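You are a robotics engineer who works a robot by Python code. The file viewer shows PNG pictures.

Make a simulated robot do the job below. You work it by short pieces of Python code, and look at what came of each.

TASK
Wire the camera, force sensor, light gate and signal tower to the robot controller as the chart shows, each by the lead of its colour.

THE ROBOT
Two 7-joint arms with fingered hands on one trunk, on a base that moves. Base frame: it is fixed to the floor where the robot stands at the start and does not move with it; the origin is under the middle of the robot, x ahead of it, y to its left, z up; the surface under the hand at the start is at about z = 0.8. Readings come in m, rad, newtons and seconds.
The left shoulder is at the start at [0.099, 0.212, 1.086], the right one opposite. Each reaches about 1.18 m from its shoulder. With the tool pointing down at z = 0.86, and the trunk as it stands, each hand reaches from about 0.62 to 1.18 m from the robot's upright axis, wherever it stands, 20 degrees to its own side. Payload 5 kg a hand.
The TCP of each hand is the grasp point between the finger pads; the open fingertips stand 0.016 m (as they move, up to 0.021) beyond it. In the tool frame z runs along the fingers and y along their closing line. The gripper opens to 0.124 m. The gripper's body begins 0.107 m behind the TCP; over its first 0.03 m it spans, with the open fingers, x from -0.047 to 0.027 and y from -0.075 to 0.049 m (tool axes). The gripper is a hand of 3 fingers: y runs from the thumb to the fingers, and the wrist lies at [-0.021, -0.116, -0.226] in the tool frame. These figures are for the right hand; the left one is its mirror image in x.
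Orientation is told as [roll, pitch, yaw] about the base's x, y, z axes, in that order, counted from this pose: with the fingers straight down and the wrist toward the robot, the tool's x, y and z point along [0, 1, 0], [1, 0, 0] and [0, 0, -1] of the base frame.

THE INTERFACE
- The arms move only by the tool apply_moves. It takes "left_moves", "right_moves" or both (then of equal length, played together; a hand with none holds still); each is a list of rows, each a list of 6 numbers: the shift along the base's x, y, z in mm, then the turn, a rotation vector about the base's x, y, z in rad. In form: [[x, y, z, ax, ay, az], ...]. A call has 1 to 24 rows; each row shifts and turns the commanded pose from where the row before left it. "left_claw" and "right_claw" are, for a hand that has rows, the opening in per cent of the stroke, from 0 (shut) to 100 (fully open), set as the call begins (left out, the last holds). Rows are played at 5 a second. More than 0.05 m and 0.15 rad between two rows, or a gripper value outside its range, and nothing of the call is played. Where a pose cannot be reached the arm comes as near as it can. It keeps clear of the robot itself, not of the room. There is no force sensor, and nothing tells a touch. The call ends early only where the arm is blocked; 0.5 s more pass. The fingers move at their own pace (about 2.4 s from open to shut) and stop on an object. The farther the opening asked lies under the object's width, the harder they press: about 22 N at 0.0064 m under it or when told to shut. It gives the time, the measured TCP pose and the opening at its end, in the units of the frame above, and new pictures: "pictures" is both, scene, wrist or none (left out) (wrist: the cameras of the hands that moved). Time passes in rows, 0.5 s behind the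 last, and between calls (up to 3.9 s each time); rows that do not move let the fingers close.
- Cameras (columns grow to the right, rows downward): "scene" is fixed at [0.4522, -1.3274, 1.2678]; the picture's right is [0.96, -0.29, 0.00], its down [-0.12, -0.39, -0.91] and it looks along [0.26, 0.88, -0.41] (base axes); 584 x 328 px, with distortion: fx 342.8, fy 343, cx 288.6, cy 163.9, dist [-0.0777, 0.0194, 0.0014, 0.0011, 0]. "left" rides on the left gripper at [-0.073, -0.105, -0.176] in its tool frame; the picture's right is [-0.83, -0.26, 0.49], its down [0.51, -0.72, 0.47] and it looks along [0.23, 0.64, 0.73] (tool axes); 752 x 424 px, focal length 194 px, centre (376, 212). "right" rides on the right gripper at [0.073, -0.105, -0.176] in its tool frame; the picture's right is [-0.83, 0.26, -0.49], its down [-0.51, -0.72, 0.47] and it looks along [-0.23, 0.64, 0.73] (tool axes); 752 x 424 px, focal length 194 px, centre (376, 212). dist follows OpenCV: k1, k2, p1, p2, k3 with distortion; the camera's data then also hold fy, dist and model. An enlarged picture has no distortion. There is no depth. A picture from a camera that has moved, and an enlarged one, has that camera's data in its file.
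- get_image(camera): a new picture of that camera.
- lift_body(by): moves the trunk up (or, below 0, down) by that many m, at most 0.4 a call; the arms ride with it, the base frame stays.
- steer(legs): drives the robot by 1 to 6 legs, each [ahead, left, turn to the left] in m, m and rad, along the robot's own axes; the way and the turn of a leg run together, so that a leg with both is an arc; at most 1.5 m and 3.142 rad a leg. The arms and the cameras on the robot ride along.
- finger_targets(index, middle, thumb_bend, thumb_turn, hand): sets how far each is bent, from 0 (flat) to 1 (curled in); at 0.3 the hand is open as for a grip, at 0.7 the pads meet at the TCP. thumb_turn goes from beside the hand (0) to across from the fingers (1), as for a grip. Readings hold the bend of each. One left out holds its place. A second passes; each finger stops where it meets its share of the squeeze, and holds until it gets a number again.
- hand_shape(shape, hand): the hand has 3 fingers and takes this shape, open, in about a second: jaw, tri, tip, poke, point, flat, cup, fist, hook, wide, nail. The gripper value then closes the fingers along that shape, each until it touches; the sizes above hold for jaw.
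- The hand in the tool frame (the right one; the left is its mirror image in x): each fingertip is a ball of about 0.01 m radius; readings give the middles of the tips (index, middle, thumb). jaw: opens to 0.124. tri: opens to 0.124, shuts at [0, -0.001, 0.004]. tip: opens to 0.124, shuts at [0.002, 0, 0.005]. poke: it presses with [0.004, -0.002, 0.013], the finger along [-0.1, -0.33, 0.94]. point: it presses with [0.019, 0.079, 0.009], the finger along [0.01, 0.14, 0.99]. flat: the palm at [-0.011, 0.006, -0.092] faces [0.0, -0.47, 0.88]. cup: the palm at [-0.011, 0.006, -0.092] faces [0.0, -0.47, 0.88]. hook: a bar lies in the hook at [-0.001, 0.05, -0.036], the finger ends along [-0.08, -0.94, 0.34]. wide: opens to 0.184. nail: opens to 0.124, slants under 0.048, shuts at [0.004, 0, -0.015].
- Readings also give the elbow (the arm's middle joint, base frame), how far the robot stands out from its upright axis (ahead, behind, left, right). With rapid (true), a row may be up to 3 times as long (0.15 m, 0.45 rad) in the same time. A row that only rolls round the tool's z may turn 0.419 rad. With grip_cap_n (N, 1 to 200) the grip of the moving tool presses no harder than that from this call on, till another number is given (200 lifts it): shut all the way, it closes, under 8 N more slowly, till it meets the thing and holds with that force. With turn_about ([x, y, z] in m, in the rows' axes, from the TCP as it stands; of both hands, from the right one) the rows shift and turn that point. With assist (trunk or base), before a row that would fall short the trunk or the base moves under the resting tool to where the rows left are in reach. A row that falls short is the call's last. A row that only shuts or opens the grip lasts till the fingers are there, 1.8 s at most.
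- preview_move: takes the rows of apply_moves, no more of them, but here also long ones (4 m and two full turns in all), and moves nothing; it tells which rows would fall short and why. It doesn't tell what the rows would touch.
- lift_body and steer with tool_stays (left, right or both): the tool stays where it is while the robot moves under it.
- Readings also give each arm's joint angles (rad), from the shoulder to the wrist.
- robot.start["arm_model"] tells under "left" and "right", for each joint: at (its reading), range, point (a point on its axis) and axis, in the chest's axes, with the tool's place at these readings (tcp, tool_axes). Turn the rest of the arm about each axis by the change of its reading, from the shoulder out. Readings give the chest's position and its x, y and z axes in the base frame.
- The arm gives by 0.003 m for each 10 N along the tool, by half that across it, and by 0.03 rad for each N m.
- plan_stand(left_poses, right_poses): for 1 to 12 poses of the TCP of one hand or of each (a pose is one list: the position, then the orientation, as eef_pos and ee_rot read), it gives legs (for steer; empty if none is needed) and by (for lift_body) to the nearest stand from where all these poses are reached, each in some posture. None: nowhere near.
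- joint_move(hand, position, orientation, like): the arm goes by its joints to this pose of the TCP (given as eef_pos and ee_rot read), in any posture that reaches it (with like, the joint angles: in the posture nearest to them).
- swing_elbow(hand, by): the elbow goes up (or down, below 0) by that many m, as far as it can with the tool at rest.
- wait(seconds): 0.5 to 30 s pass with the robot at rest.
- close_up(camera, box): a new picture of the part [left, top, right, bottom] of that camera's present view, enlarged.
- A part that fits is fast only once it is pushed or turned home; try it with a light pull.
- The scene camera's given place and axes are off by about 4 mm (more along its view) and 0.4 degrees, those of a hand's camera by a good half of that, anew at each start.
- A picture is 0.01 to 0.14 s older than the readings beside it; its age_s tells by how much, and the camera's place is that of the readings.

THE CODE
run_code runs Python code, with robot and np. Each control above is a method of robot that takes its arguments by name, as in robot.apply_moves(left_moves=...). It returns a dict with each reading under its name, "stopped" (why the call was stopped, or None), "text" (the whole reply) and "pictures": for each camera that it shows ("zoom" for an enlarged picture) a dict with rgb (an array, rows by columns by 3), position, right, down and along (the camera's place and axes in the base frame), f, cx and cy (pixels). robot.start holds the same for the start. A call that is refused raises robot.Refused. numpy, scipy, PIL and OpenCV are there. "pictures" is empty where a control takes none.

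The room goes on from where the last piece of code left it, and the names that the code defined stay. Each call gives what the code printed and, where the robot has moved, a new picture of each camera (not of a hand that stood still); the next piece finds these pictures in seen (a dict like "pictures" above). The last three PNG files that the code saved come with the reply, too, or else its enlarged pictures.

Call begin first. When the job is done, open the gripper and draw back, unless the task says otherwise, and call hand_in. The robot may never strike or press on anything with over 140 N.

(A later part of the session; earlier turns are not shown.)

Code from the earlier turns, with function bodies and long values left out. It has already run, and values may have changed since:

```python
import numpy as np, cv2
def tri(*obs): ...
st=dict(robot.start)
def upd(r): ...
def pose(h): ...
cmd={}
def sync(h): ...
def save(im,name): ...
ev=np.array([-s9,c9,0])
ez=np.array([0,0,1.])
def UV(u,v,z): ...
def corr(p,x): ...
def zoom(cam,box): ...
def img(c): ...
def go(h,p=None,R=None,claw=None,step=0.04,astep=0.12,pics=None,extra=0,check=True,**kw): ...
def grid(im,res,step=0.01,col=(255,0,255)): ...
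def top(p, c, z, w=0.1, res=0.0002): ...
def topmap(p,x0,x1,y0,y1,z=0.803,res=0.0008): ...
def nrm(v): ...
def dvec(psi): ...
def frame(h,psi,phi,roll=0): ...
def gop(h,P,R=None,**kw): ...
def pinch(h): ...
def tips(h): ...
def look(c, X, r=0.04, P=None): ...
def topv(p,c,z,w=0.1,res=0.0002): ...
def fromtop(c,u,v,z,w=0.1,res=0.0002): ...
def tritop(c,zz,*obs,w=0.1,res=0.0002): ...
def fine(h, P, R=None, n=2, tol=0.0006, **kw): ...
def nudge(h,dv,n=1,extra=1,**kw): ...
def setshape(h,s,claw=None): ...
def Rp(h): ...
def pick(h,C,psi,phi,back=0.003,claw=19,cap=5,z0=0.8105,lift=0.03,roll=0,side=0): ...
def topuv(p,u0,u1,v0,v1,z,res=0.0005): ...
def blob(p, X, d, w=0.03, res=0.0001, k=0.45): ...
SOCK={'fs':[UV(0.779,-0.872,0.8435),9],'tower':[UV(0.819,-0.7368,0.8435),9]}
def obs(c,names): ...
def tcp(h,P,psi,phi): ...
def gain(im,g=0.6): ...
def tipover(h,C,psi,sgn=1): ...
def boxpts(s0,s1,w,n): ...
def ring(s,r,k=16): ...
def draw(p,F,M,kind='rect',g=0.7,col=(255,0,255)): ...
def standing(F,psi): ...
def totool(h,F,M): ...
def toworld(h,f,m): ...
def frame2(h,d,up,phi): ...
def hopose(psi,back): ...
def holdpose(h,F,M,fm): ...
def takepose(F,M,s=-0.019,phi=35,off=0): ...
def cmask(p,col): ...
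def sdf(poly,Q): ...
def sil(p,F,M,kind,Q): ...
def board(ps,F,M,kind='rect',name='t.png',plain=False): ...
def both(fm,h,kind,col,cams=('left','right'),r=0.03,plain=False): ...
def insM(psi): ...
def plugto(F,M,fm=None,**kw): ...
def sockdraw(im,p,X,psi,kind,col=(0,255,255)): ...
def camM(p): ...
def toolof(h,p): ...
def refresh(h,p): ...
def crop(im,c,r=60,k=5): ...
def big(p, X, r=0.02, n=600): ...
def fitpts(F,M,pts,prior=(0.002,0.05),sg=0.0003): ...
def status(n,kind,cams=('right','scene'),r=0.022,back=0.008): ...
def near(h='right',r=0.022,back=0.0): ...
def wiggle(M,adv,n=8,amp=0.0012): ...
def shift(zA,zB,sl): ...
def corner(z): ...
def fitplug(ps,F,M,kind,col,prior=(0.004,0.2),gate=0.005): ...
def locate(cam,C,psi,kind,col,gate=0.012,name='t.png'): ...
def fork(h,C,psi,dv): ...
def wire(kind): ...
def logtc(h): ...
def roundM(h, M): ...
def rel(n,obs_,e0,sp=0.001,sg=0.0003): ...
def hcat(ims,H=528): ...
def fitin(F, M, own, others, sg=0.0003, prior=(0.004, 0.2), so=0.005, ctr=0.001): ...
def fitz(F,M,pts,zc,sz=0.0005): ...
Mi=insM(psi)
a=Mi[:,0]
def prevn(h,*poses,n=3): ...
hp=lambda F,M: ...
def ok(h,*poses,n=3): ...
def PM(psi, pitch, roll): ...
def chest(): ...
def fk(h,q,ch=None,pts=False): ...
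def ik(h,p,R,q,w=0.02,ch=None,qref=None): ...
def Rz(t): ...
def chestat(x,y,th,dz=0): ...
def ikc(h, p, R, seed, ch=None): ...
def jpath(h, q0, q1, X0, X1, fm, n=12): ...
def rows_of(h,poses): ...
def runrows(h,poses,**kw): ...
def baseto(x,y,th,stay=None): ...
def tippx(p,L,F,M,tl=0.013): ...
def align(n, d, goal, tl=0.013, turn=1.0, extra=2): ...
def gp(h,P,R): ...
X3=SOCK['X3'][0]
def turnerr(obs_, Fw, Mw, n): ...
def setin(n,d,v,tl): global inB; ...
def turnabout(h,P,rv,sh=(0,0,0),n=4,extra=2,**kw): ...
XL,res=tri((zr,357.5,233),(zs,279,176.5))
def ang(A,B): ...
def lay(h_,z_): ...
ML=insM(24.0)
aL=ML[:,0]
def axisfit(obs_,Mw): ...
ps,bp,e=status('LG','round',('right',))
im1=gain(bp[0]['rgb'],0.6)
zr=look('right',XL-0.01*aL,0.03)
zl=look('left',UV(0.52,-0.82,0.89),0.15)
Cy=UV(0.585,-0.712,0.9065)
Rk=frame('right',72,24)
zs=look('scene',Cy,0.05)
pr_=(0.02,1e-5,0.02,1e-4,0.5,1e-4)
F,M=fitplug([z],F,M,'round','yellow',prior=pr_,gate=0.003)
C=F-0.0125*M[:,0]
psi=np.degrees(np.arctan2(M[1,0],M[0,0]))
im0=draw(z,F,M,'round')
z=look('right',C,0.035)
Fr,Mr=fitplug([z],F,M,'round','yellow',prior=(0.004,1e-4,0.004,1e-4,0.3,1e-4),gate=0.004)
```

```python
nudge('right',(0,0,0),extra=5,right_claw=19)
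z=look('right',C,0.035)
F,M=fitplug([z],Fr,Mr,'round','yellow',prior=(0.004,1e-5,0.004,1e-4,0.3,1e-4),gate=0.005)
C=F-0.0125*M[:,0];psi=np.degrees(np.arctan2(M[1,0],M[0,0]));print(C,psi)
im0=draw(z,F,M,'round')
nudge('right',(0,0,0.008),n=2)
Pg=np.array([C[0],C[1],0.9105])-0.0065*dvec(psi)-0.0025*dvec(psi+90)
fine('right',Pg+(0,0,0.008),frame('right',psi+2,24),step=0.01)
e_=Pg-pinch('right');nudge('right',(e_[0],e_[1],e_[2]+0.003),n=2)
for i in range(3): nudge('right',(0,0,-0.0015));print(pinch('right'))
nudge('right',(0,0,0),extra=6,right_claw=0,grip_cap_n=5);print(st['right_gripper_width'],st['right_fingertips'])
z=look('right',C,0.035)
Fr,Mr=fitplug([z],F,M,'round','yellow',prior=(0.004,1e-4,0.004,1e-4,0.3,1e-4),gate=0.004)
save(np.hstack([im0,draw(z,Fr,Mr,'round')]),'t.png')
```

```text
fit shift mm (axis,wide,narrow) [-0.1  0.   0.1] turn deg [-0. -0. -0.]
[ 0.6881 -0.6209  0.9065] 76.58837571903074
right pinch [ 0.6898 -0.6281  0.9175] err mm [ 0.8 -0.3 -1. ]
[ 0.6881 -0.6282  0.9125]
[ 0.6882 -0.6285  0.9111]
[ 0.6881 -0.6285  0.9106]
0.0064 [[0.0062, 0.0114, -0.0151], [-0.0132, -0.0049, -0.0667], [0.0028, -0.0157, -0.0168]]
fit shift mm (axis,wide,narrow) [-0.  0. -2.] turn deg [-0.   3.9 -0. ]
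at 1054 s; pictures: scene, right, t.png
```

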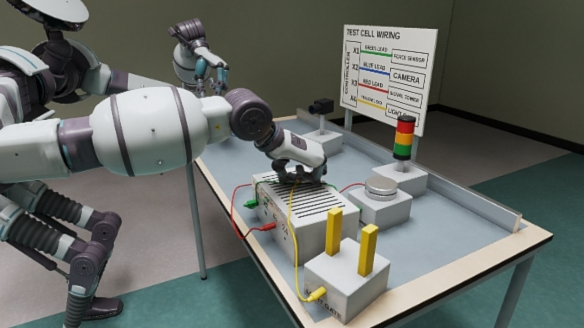

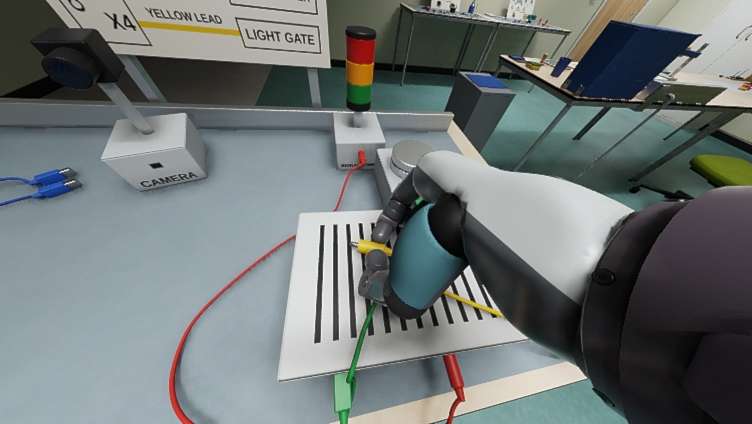

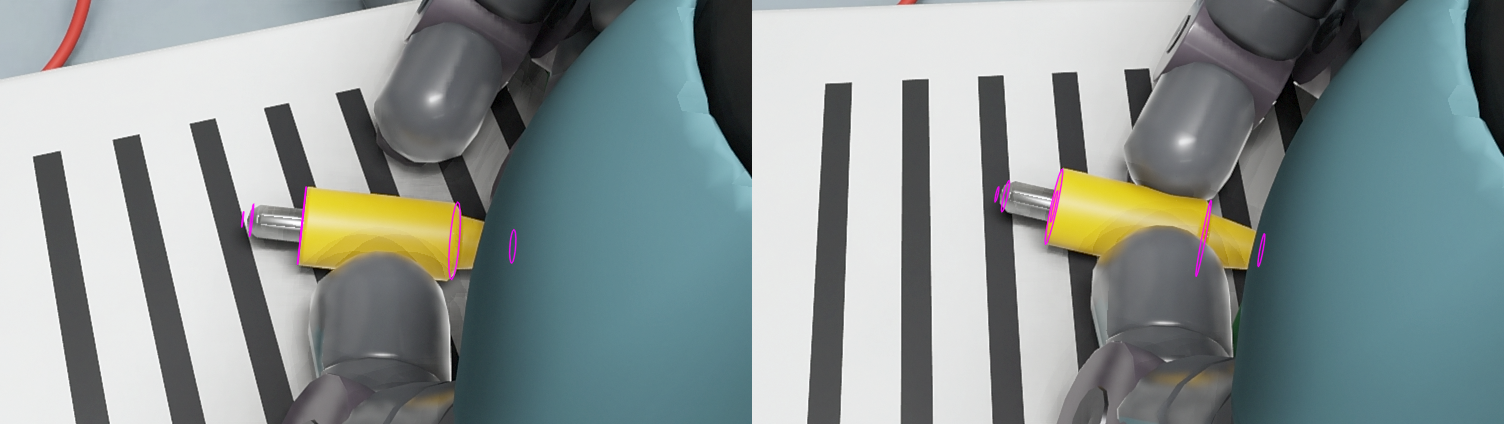

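```python
inB=totool('right',Fr,roundM('right',Mr))
nudge('right',(0,0,0),extra=2,right_claw=0,grip_cap_n=15)
sync('right')
nudge('right',(0,-0.005,0.035),n=5,extra=1)
im0=look('scene',C,0.07)['rgb']
X4=SOCK['X4'][0];M4=PM(8.53,0,-28)
Wp=[(UV(0.53,-0.76,1.02),PM(60,0,0)),(UV(0.44,-0.80,0.98),PM(25,0,0)),(UV(0.44,-0.84,0.91),PM(-2,0,0))]
o,t=ok('right',*[hp(*w) for w in Wp+[(X4-0.03*a,M4),(X4,M4)]]);print(t)
if o:
    for w in Wp: plugto(*w,step=0.012,astep=0.05,check=False)
    nudge('right',(0,0,0),extra=2)
    Fw,Mw=toworld('right',*inB)
    ps=[look(c,Fw,0.028) for c in ('right','scene','left')]
    refresh('right',ps[0]);Fw,Mw=toworld('right',*inB)
    bp=[big(p,Fw,0.022,528) for p in ps]
    save(np.vstack([np.hstack([draw(p,Fw,Mw,'round') for p in bp]),np.hstack([gain(p['rgb'],0.6) for p in bp])]),'t.png');save(im0,'a.png')
```

```text
every row is in reach
at 1065 s; pictures: scene, right, t.png, a.png
```

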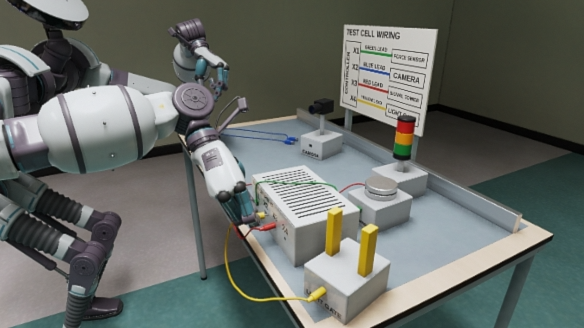

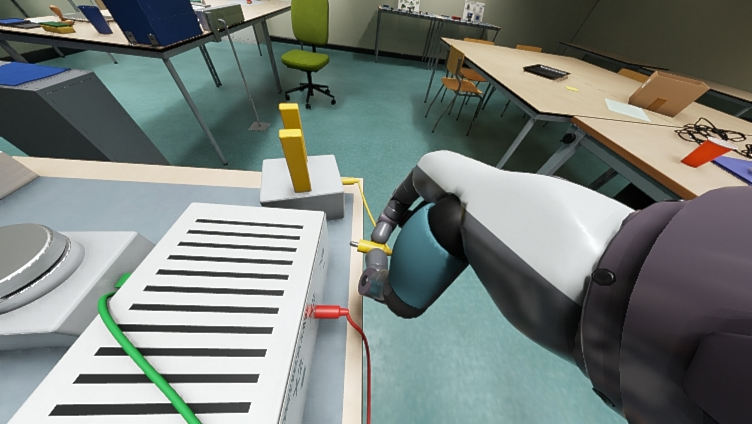

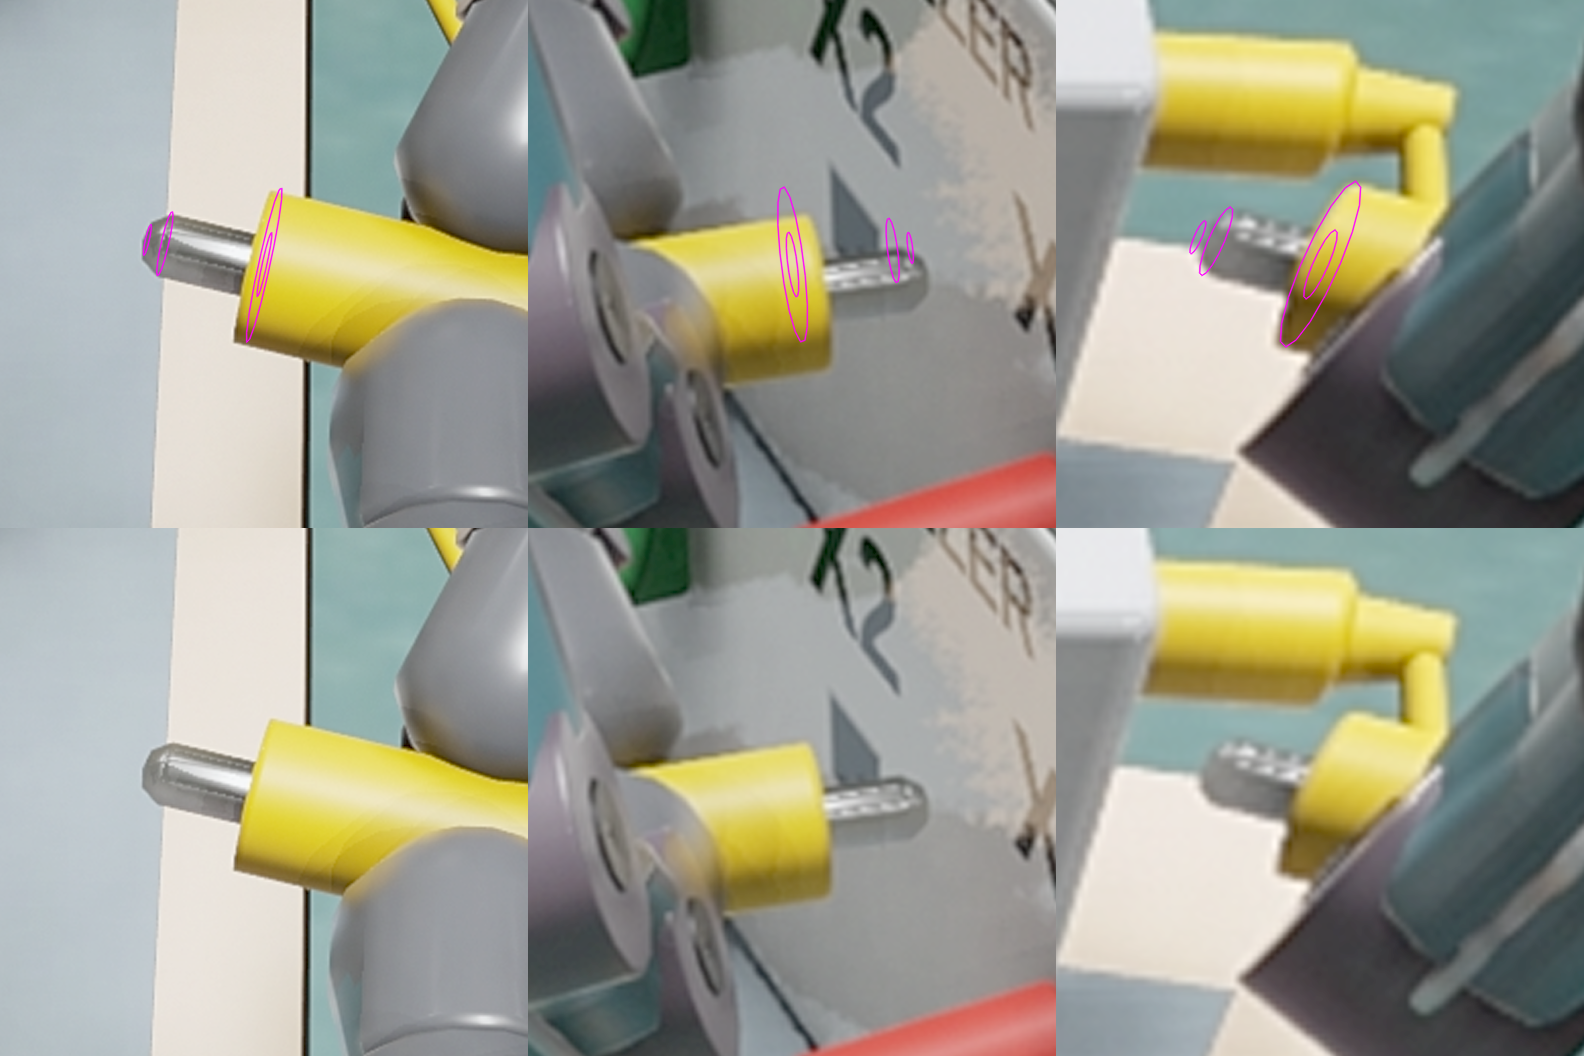

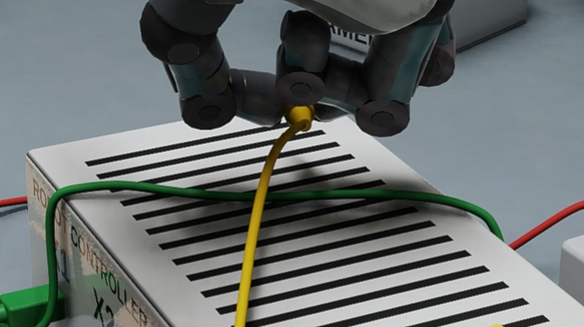

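```python
v=axisfit([(bp[0],(400,222),(272,192)),(bp[0],(343,366),(235,342)),(bp[0],(253,267),(142,241)),(bp[1],(115,238),(280,215)),(bp[1],(200,384),(298,369)),(bp[1],(292,291),(401,277))],Mw)
T,res=tri((bp[0],142,241),(bp[1],401,277));Ff,res2=tri((bp[0],253,267),(bp[1],292,291));print(res,res2,np.linalg.norm(T-Ff),(T-Fw-0.01*Mw[:,0])@Mw*1000)
w=nrm(Mw[:,1]-v*(v@Mw[:,1]));M=np.array([v,w,np.cross(v,w)]).T;F=T-0.01*v
inB=totool('right',F,M);print('tips',((tips('right')[[0,2]]-F)@M*1000).round(1).tolist())
plugto(X4-0.04*a+(0,0,0.04),M4,step=0.01,astep=0.05)
plugto(X4-0.03*a+(0,0,0.0),M4,step=0.008,astep=0.05)
plugto(X4-0.017*a,M4,step=0.006,astep=0.05,extra=2)
ps,bp,e=status('X4','round',('right','scene','left'))
save(hcat([look('left',X4-0.02*a+0.02*ev,0.06)['rgb'],look('right',X4-0.02*a+0.02*ev,0.07)['rgb']],424),'a.png')
```

```text
axis change (right,down) deg [ 0.9 -0.5]
[0.0003, 0.0003] [0.0005, 0.0005] 0.009451770011780897 [1.0207 1.1909 2.4247]
tips [[-19.6, 12.1, -6.1], [-21.0, -14.6, -7.1]]
  track err mm [ 2.5 -0.2  1.9] deg [-0.3 -0.2  0.3]
tip-socket mm (along,right,down) [-5.5  0.6 -0.5] turn deg [27.6  0.  -0.4] w 0.0045
at 1070 s; pictures: scene, right, t.png, a.png
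```

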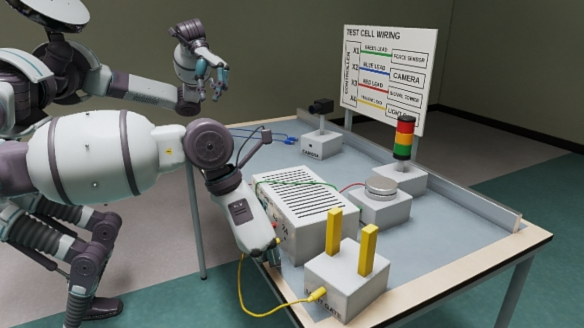

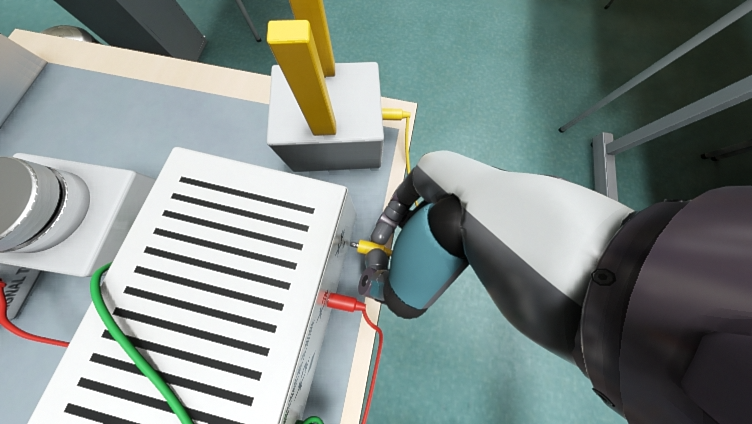

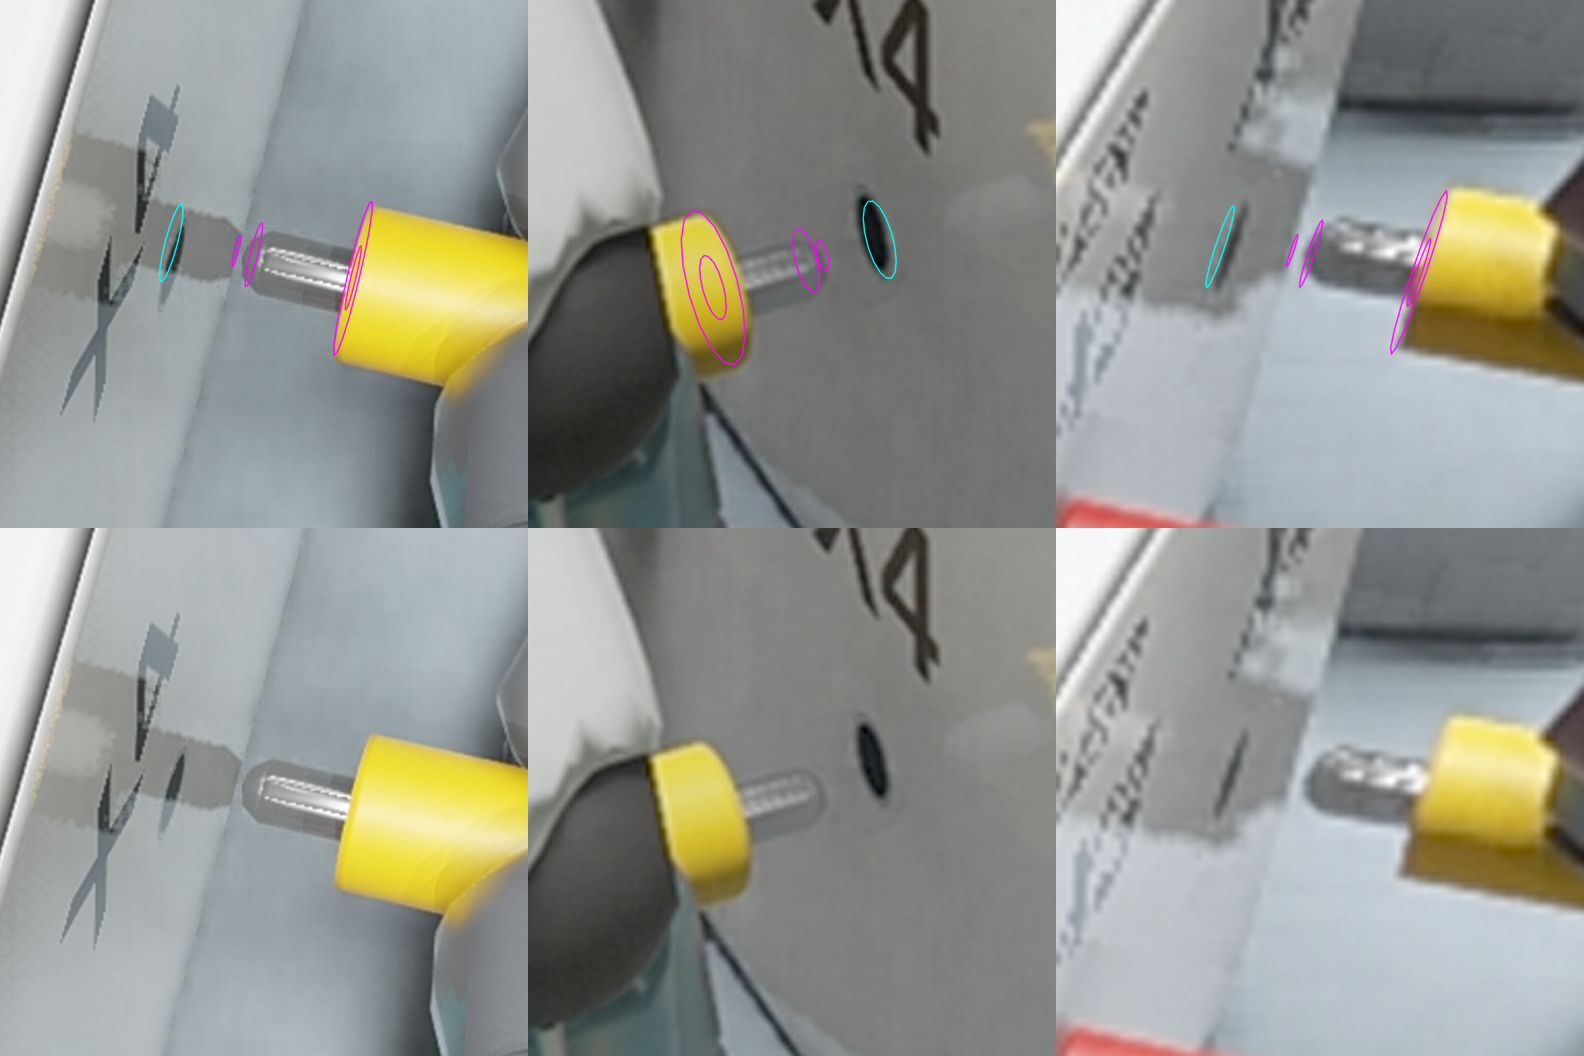

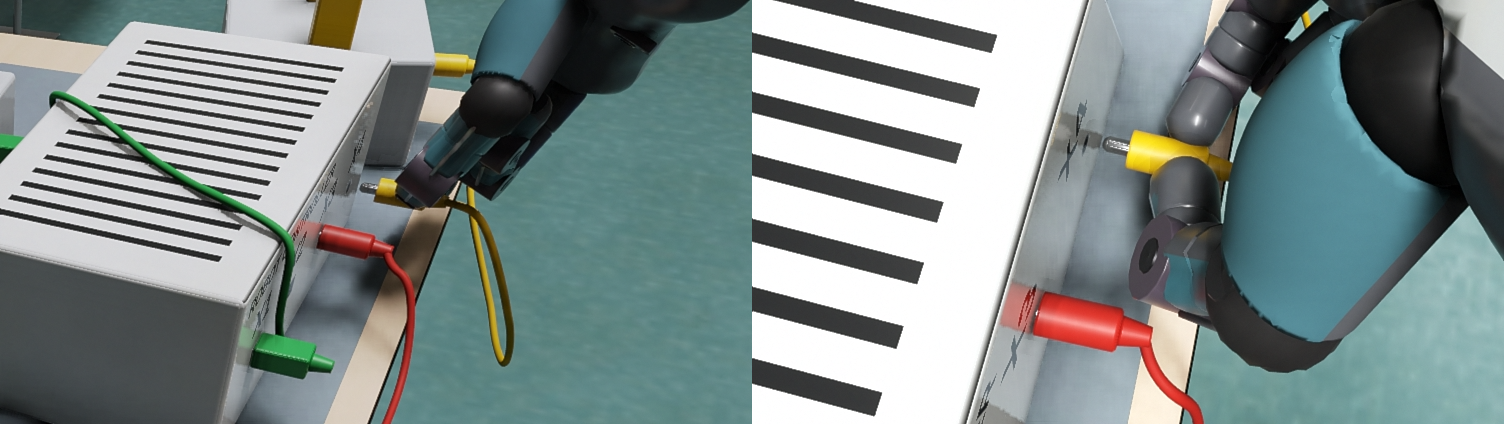

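```python
d=rel('X4',[(bp[0],(172,263),(242,258)),(bp[1],(345,232),(297,265)),(bp[2],(176,246),(249,250))],e,sp=0.004)
nudge('right',Mi@np.array([-0.002-d[0],-d[1],-d[2]]),n=2,extra=2)
ps,bp,e=status('X4','round',('right','scene','left'))
im0=np.hstack([gain(p['rgb'],0.6) for p in bp])
nudge('right',0.006*a,n=5,extra=2)
ps,bp,e=status('X4','round',('right','scene','left'));print((cmd['right'][0]-pose('right')[0])@Mi*1000)
save(np.vstack([im0,np.hstack([gain(p['rgb'],0.6) for p in bp])]),'t.png')
```

```text
pictures only [-5.4  1.9  0.3] with model [-5.4  1.9  0.3]
tip-socket mm (along,right,down) [-2.6 -1.  -0.5] turn deg [27.5  0.1 -0.3] w 0.0045
tip-socket mm (along,right,down) [ 2.9  0.2 -2. ] turn deg [27.6  0.1 -0.3] w 0.0044
[-0.4969 -2.262   1.5503]
at 1073 s; pictures: scene, right, t.png
```

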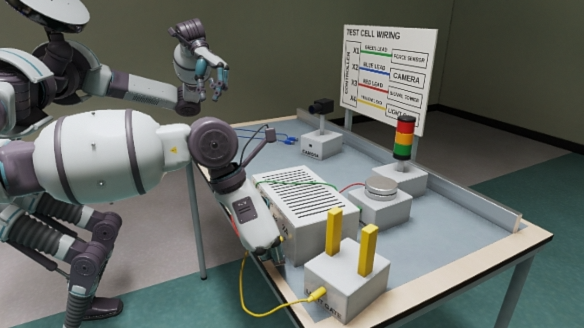

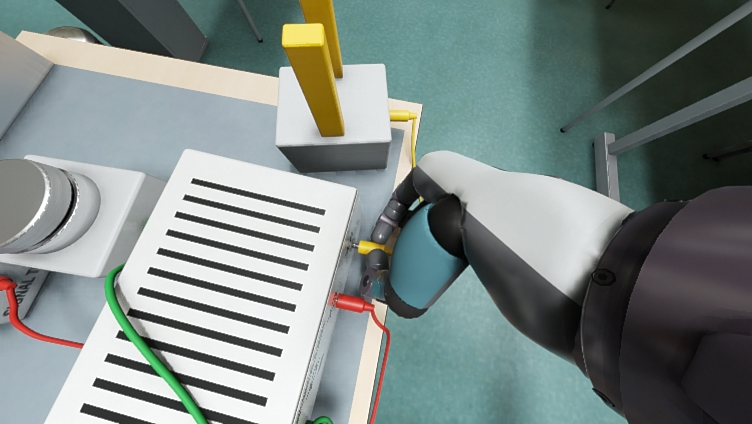

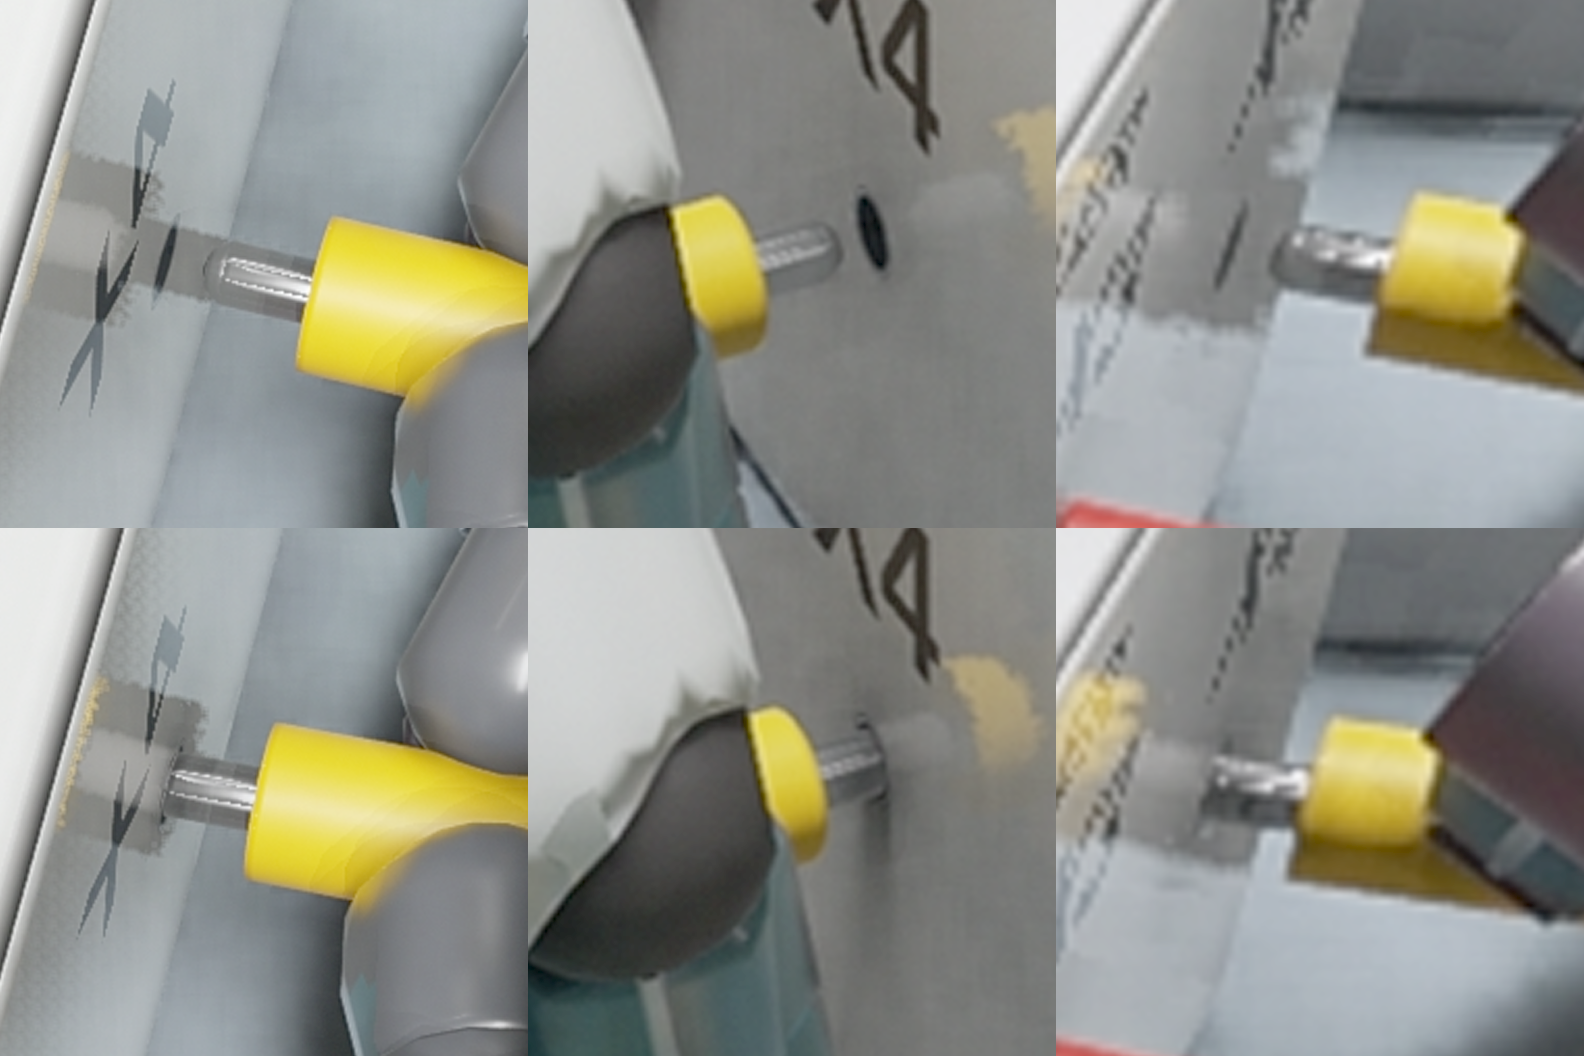

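```python
nudge('right',Mi@np.array([0.003,0,0.0012]),n=3,extra=0,right_claw=0,grip_cap_n=25)
turnabout('right',X4-0.014*a,3*M4[:,2],sh=Mi@np.array([0.002,0,0.0005]),n=3,extra=0)
wiggle(Mi,0.005,n=8,amp=0.0007)
ps,bp,e=status('X4','round',('right','scene','left'));print((cmd['right'][0]-pose('right')[0])@Mi*1000,((tips('right')-X4)@Mi*1000).round(1))
```

```text
tip-socket mm (along,right,down) [ 9.3 -1.9  1. ] turn deg [27.8 -0.5  2.7] w 0.0037
[3.1362 0.8163 0.674 ] [[-19.7  10.3   1. ]
 [-58.2  14.1 -47.2]
 [-22.4 -12.  -12. ]]
at 1078 s; pictures: scene, right, t.png
```

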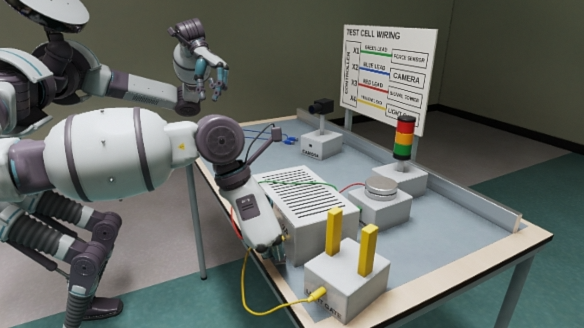

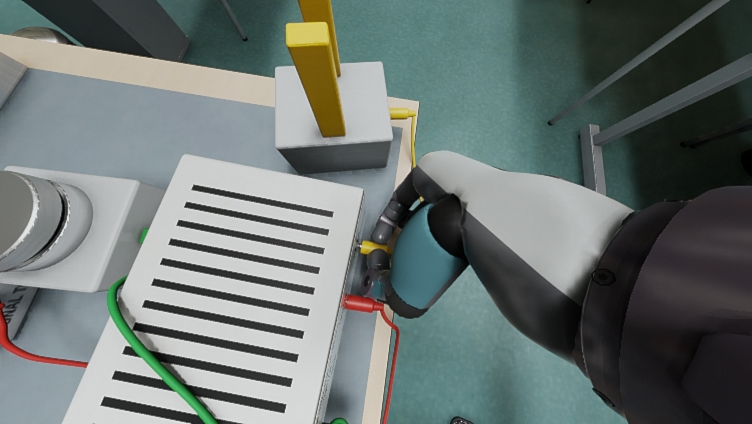

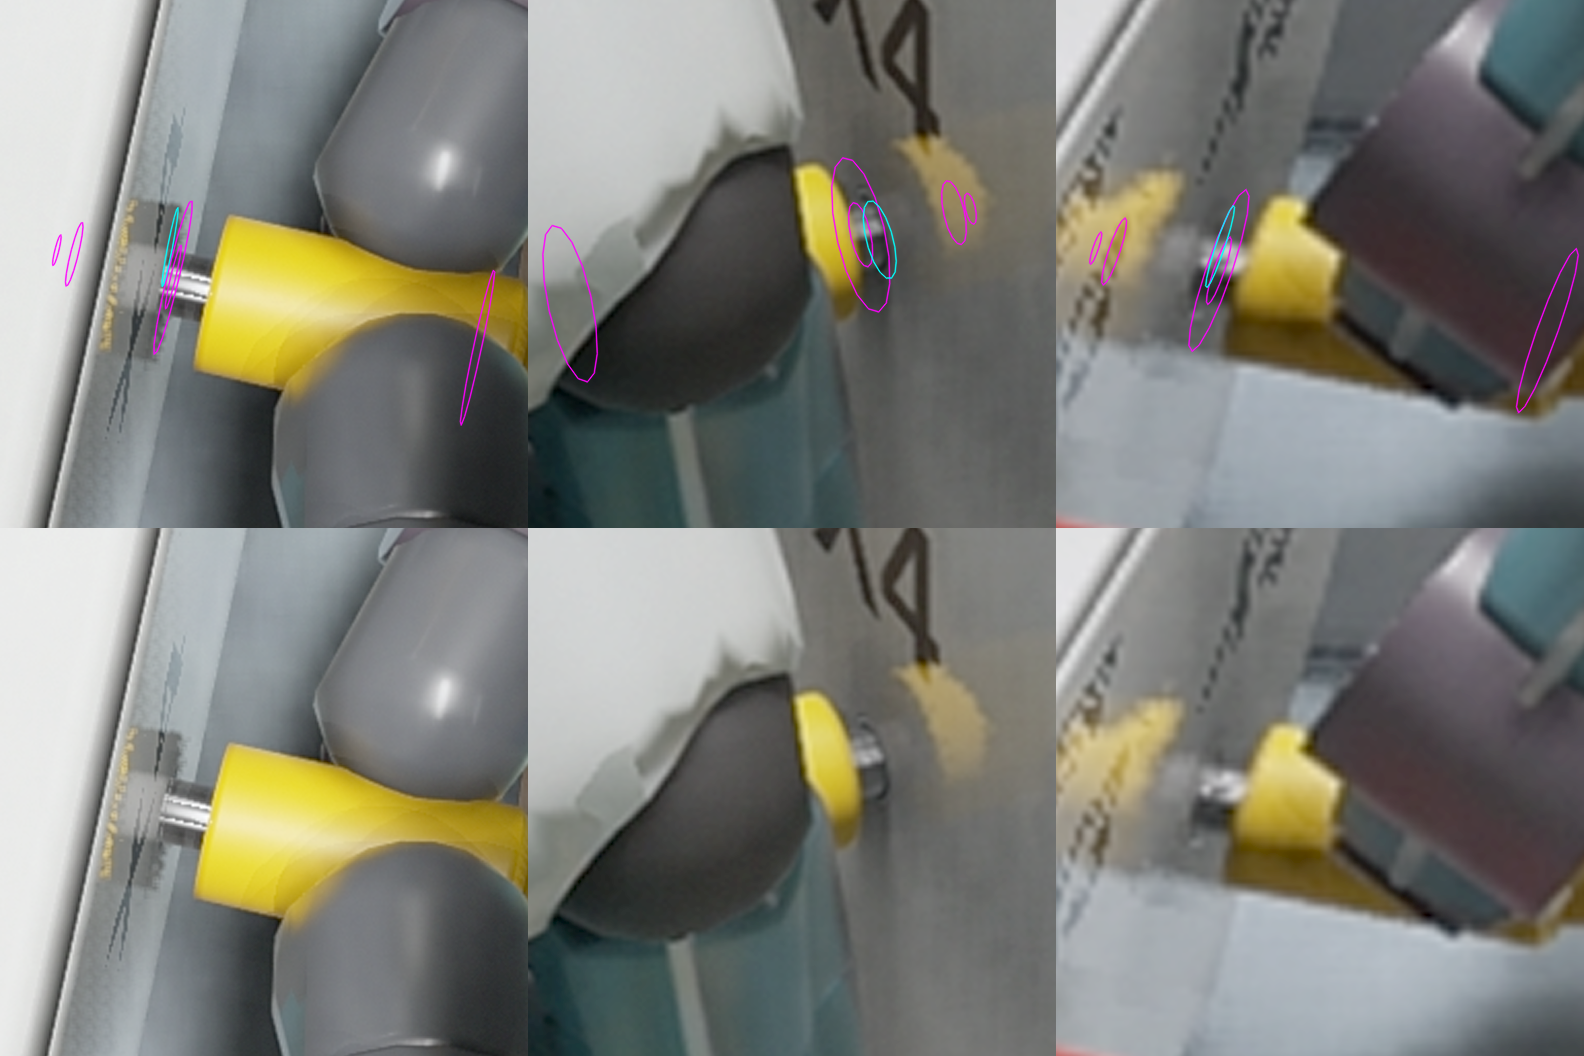

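```python
wiggle(Mi,0.006,n=12,amp=0.0007)
ps,bp,e=status('X4','round',('right','scene','left'));print((cmd['right'][0]-pose('right')[0])@Mi*1000,((tips('right')-X4)@Mi*1000).round(1))
```

```text
tip-socket mm (along,right,down) [14.5 -0.7 -0. ] turn deg [27.7 -0.4  2.7] w 0.0038
[ 3.8854 -0.3464  1.6734] [[-14.4  11.4   0. ]
 [-53.   15.2 -48.2]
 [-15.9 -11.1 -14. ]]
at 1080 s; pictures: scene, right, t.png
```

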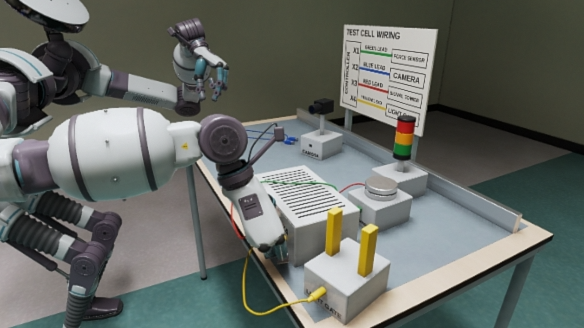

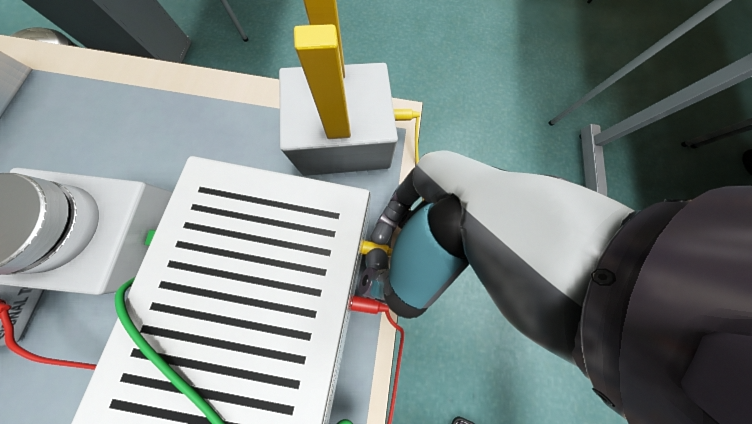

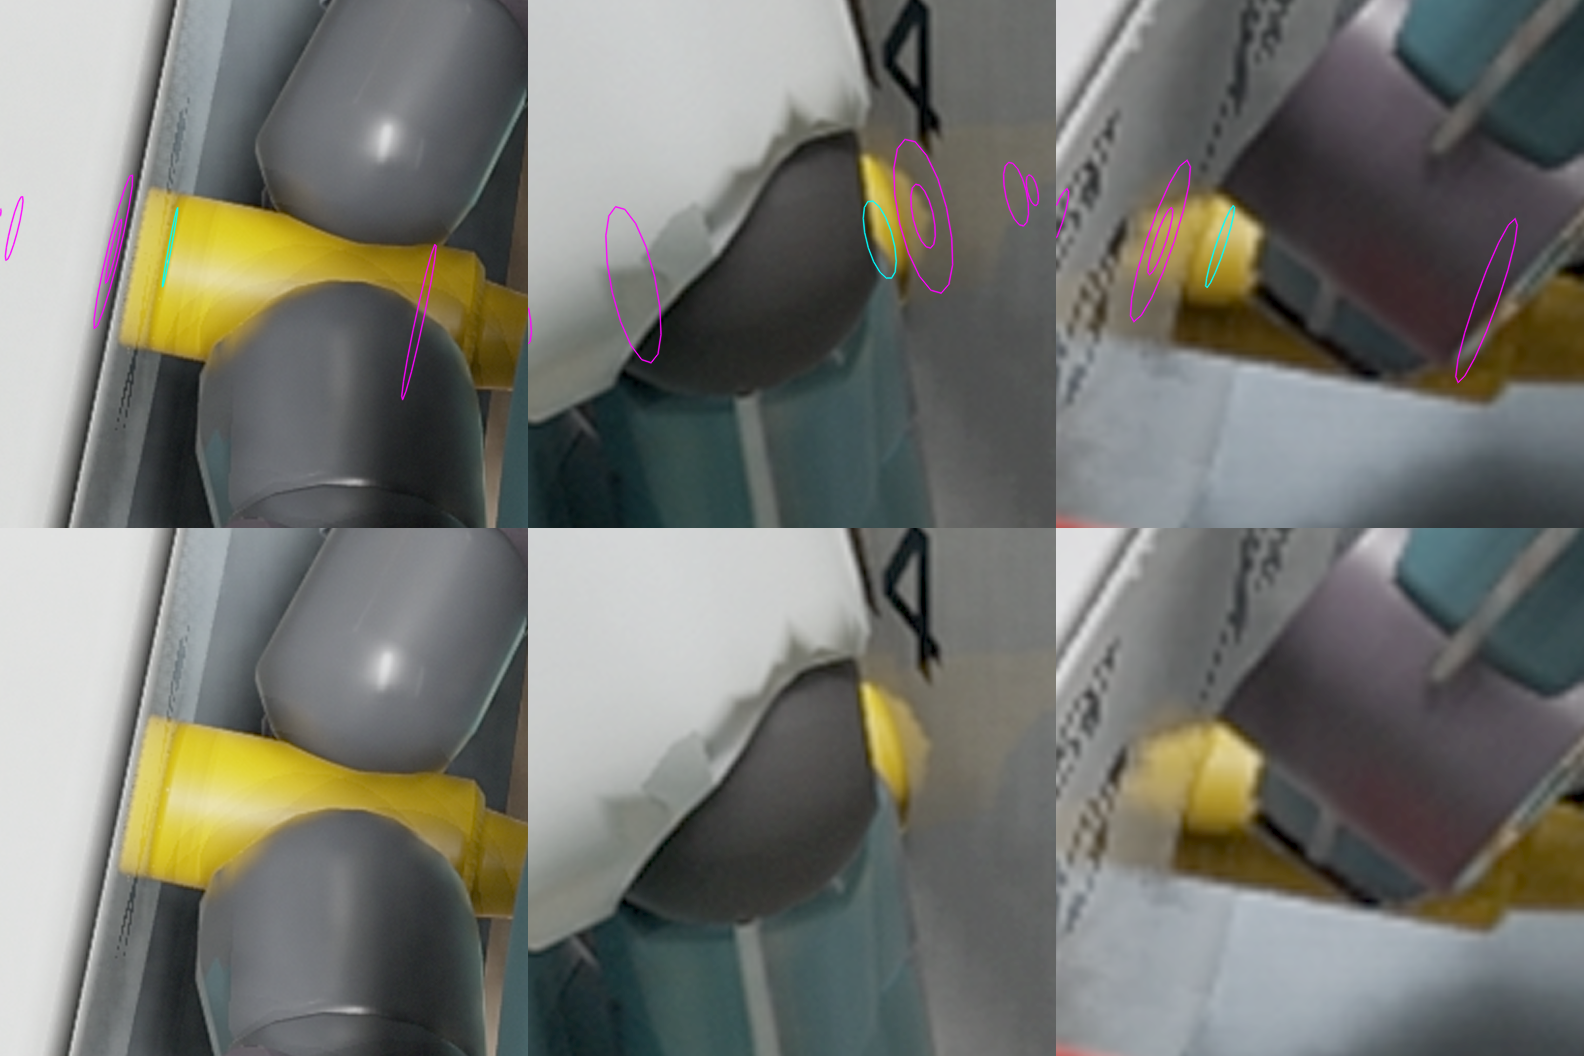

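```python
def seam(X,c='right',r=0.010,n=380):
    p=look(c,X,0.014);return gain(big(p,X,r,n)['rgb'],0.7)
ims=[seam(X4)]
for dx in (-0.004,-0.0035,0.004,0.004):
    nudge('right',dx*a,n=4,extra=2);ims.append(seam(X4));print((cmd['right'][0]-pose('right')[0])@Mi*1000)
save(np.hstack(ims),'t.png')
```

```text
[0.8105 0.2313 2.0689]
[-1.5868  0.2956  0.6689]
[ 1.8692 -0.7972  0.9689]
[ 4.638  -0.6785  1.0689]
at 1086 s; pictures: scene, t.png
```

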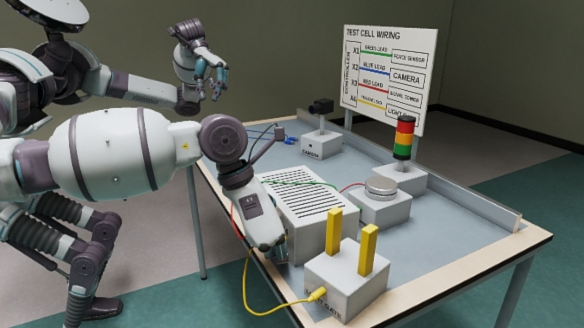

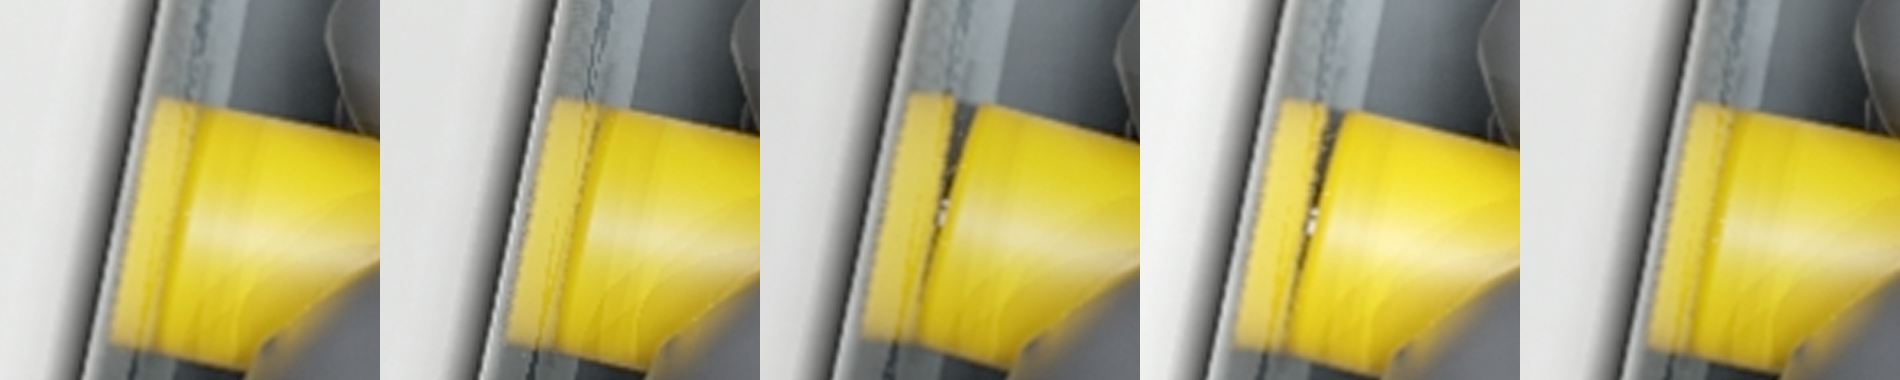

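```python
nudge('right',-0.002*a,n=2,extra=0)
nudge('right',(0,0,0),extra=4,right_claw=19)
sync('right');up_=-M4[:,2]
nudge('right',-0.006*a+0.008*up_,n=2,extra=1);im0=seam(X4)
nudge('right',-0.02*a+0.05*up_+(0,0,0.02),n=6,extra=1)
go('right',cmd['right'][0]+np.array([-0.01,0.02,0.08]),extra=1)
zs=look('scene',UV(0.47,-0.88,0.83),0.15);zl=look('left',UV(0.50,-0.82,0.86),0.13)
save(hcat([im0,seam(X4),seam(X3),seam(XL)],380),'t.png');save(hcat([zs['rgb'],zl['rgb']],424),'a.png')
```

```text
at 1092 s; pictures: scene, right, t.png, a.png
```

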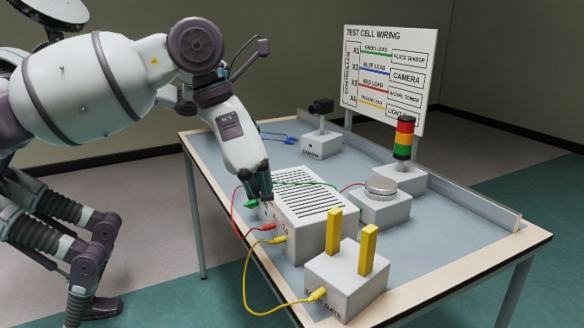

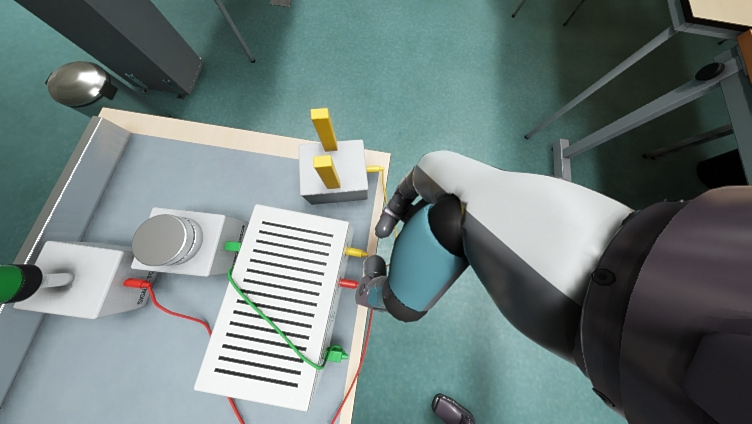

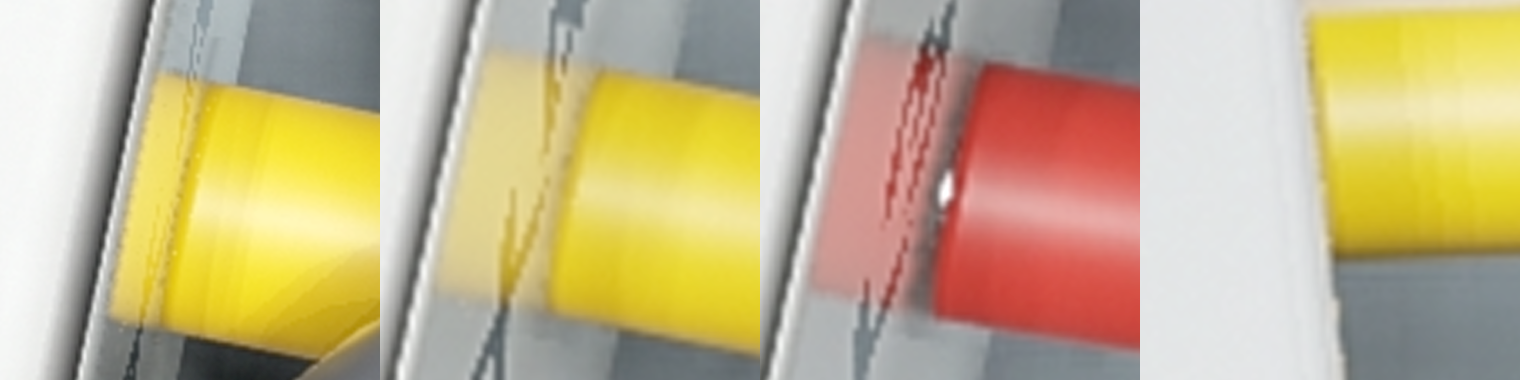

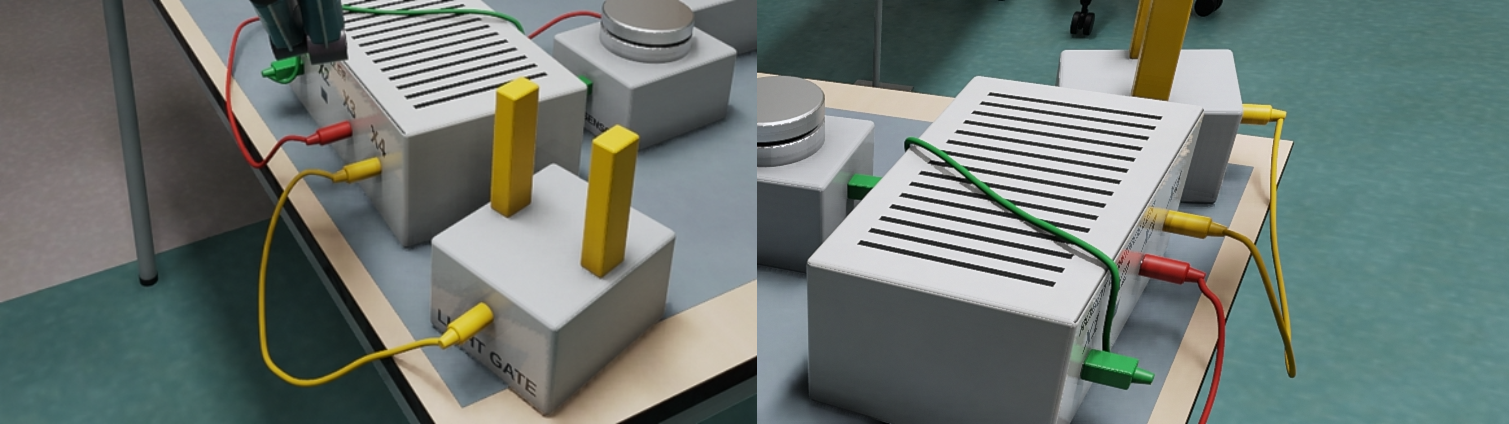

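```python
setshape('right','tip',20)
def toplug(n,s=-0.019,phi=30,off=0.0,dz=0.0,roll=0):
    X,psi=SOCK[n];Mi_=PM(psi,0,roll);R=frame2('right',Mi_[:,0],-Mi_[:,2],phi);return X+s*Mi_[:,0]+dz*ez-off*R[:,2],R
P_,R_=toplug('X3',off=0.06);sync('right');gop('right',P_,R_,step=0.02,astep=0.08)
P_,R_=toplug('X3',off=0.0);fine('right',P_,R_,step=0.01)
print(((tips('right')-X3)@Mi*1000).round(1))
ps=[look(c,X3-0.012*a,0.028) for c in ('right','scene','left')]
save(np.hstack([gain(big(p,X3-0.012*a,0.028,528)['rgb']) for p in ps]),'t.png')
```

```text
right pinch [ 0.5839 -0.7121  0.8456] err mm [-0.2 -0.   1.1]
[[-19.9  21.9  -1.2]
 [-61.1  -9.8 -45.5]
 [-17.5 -24.3  -0.1]]
at 1101 s; pictures: scene, right, t.png
```

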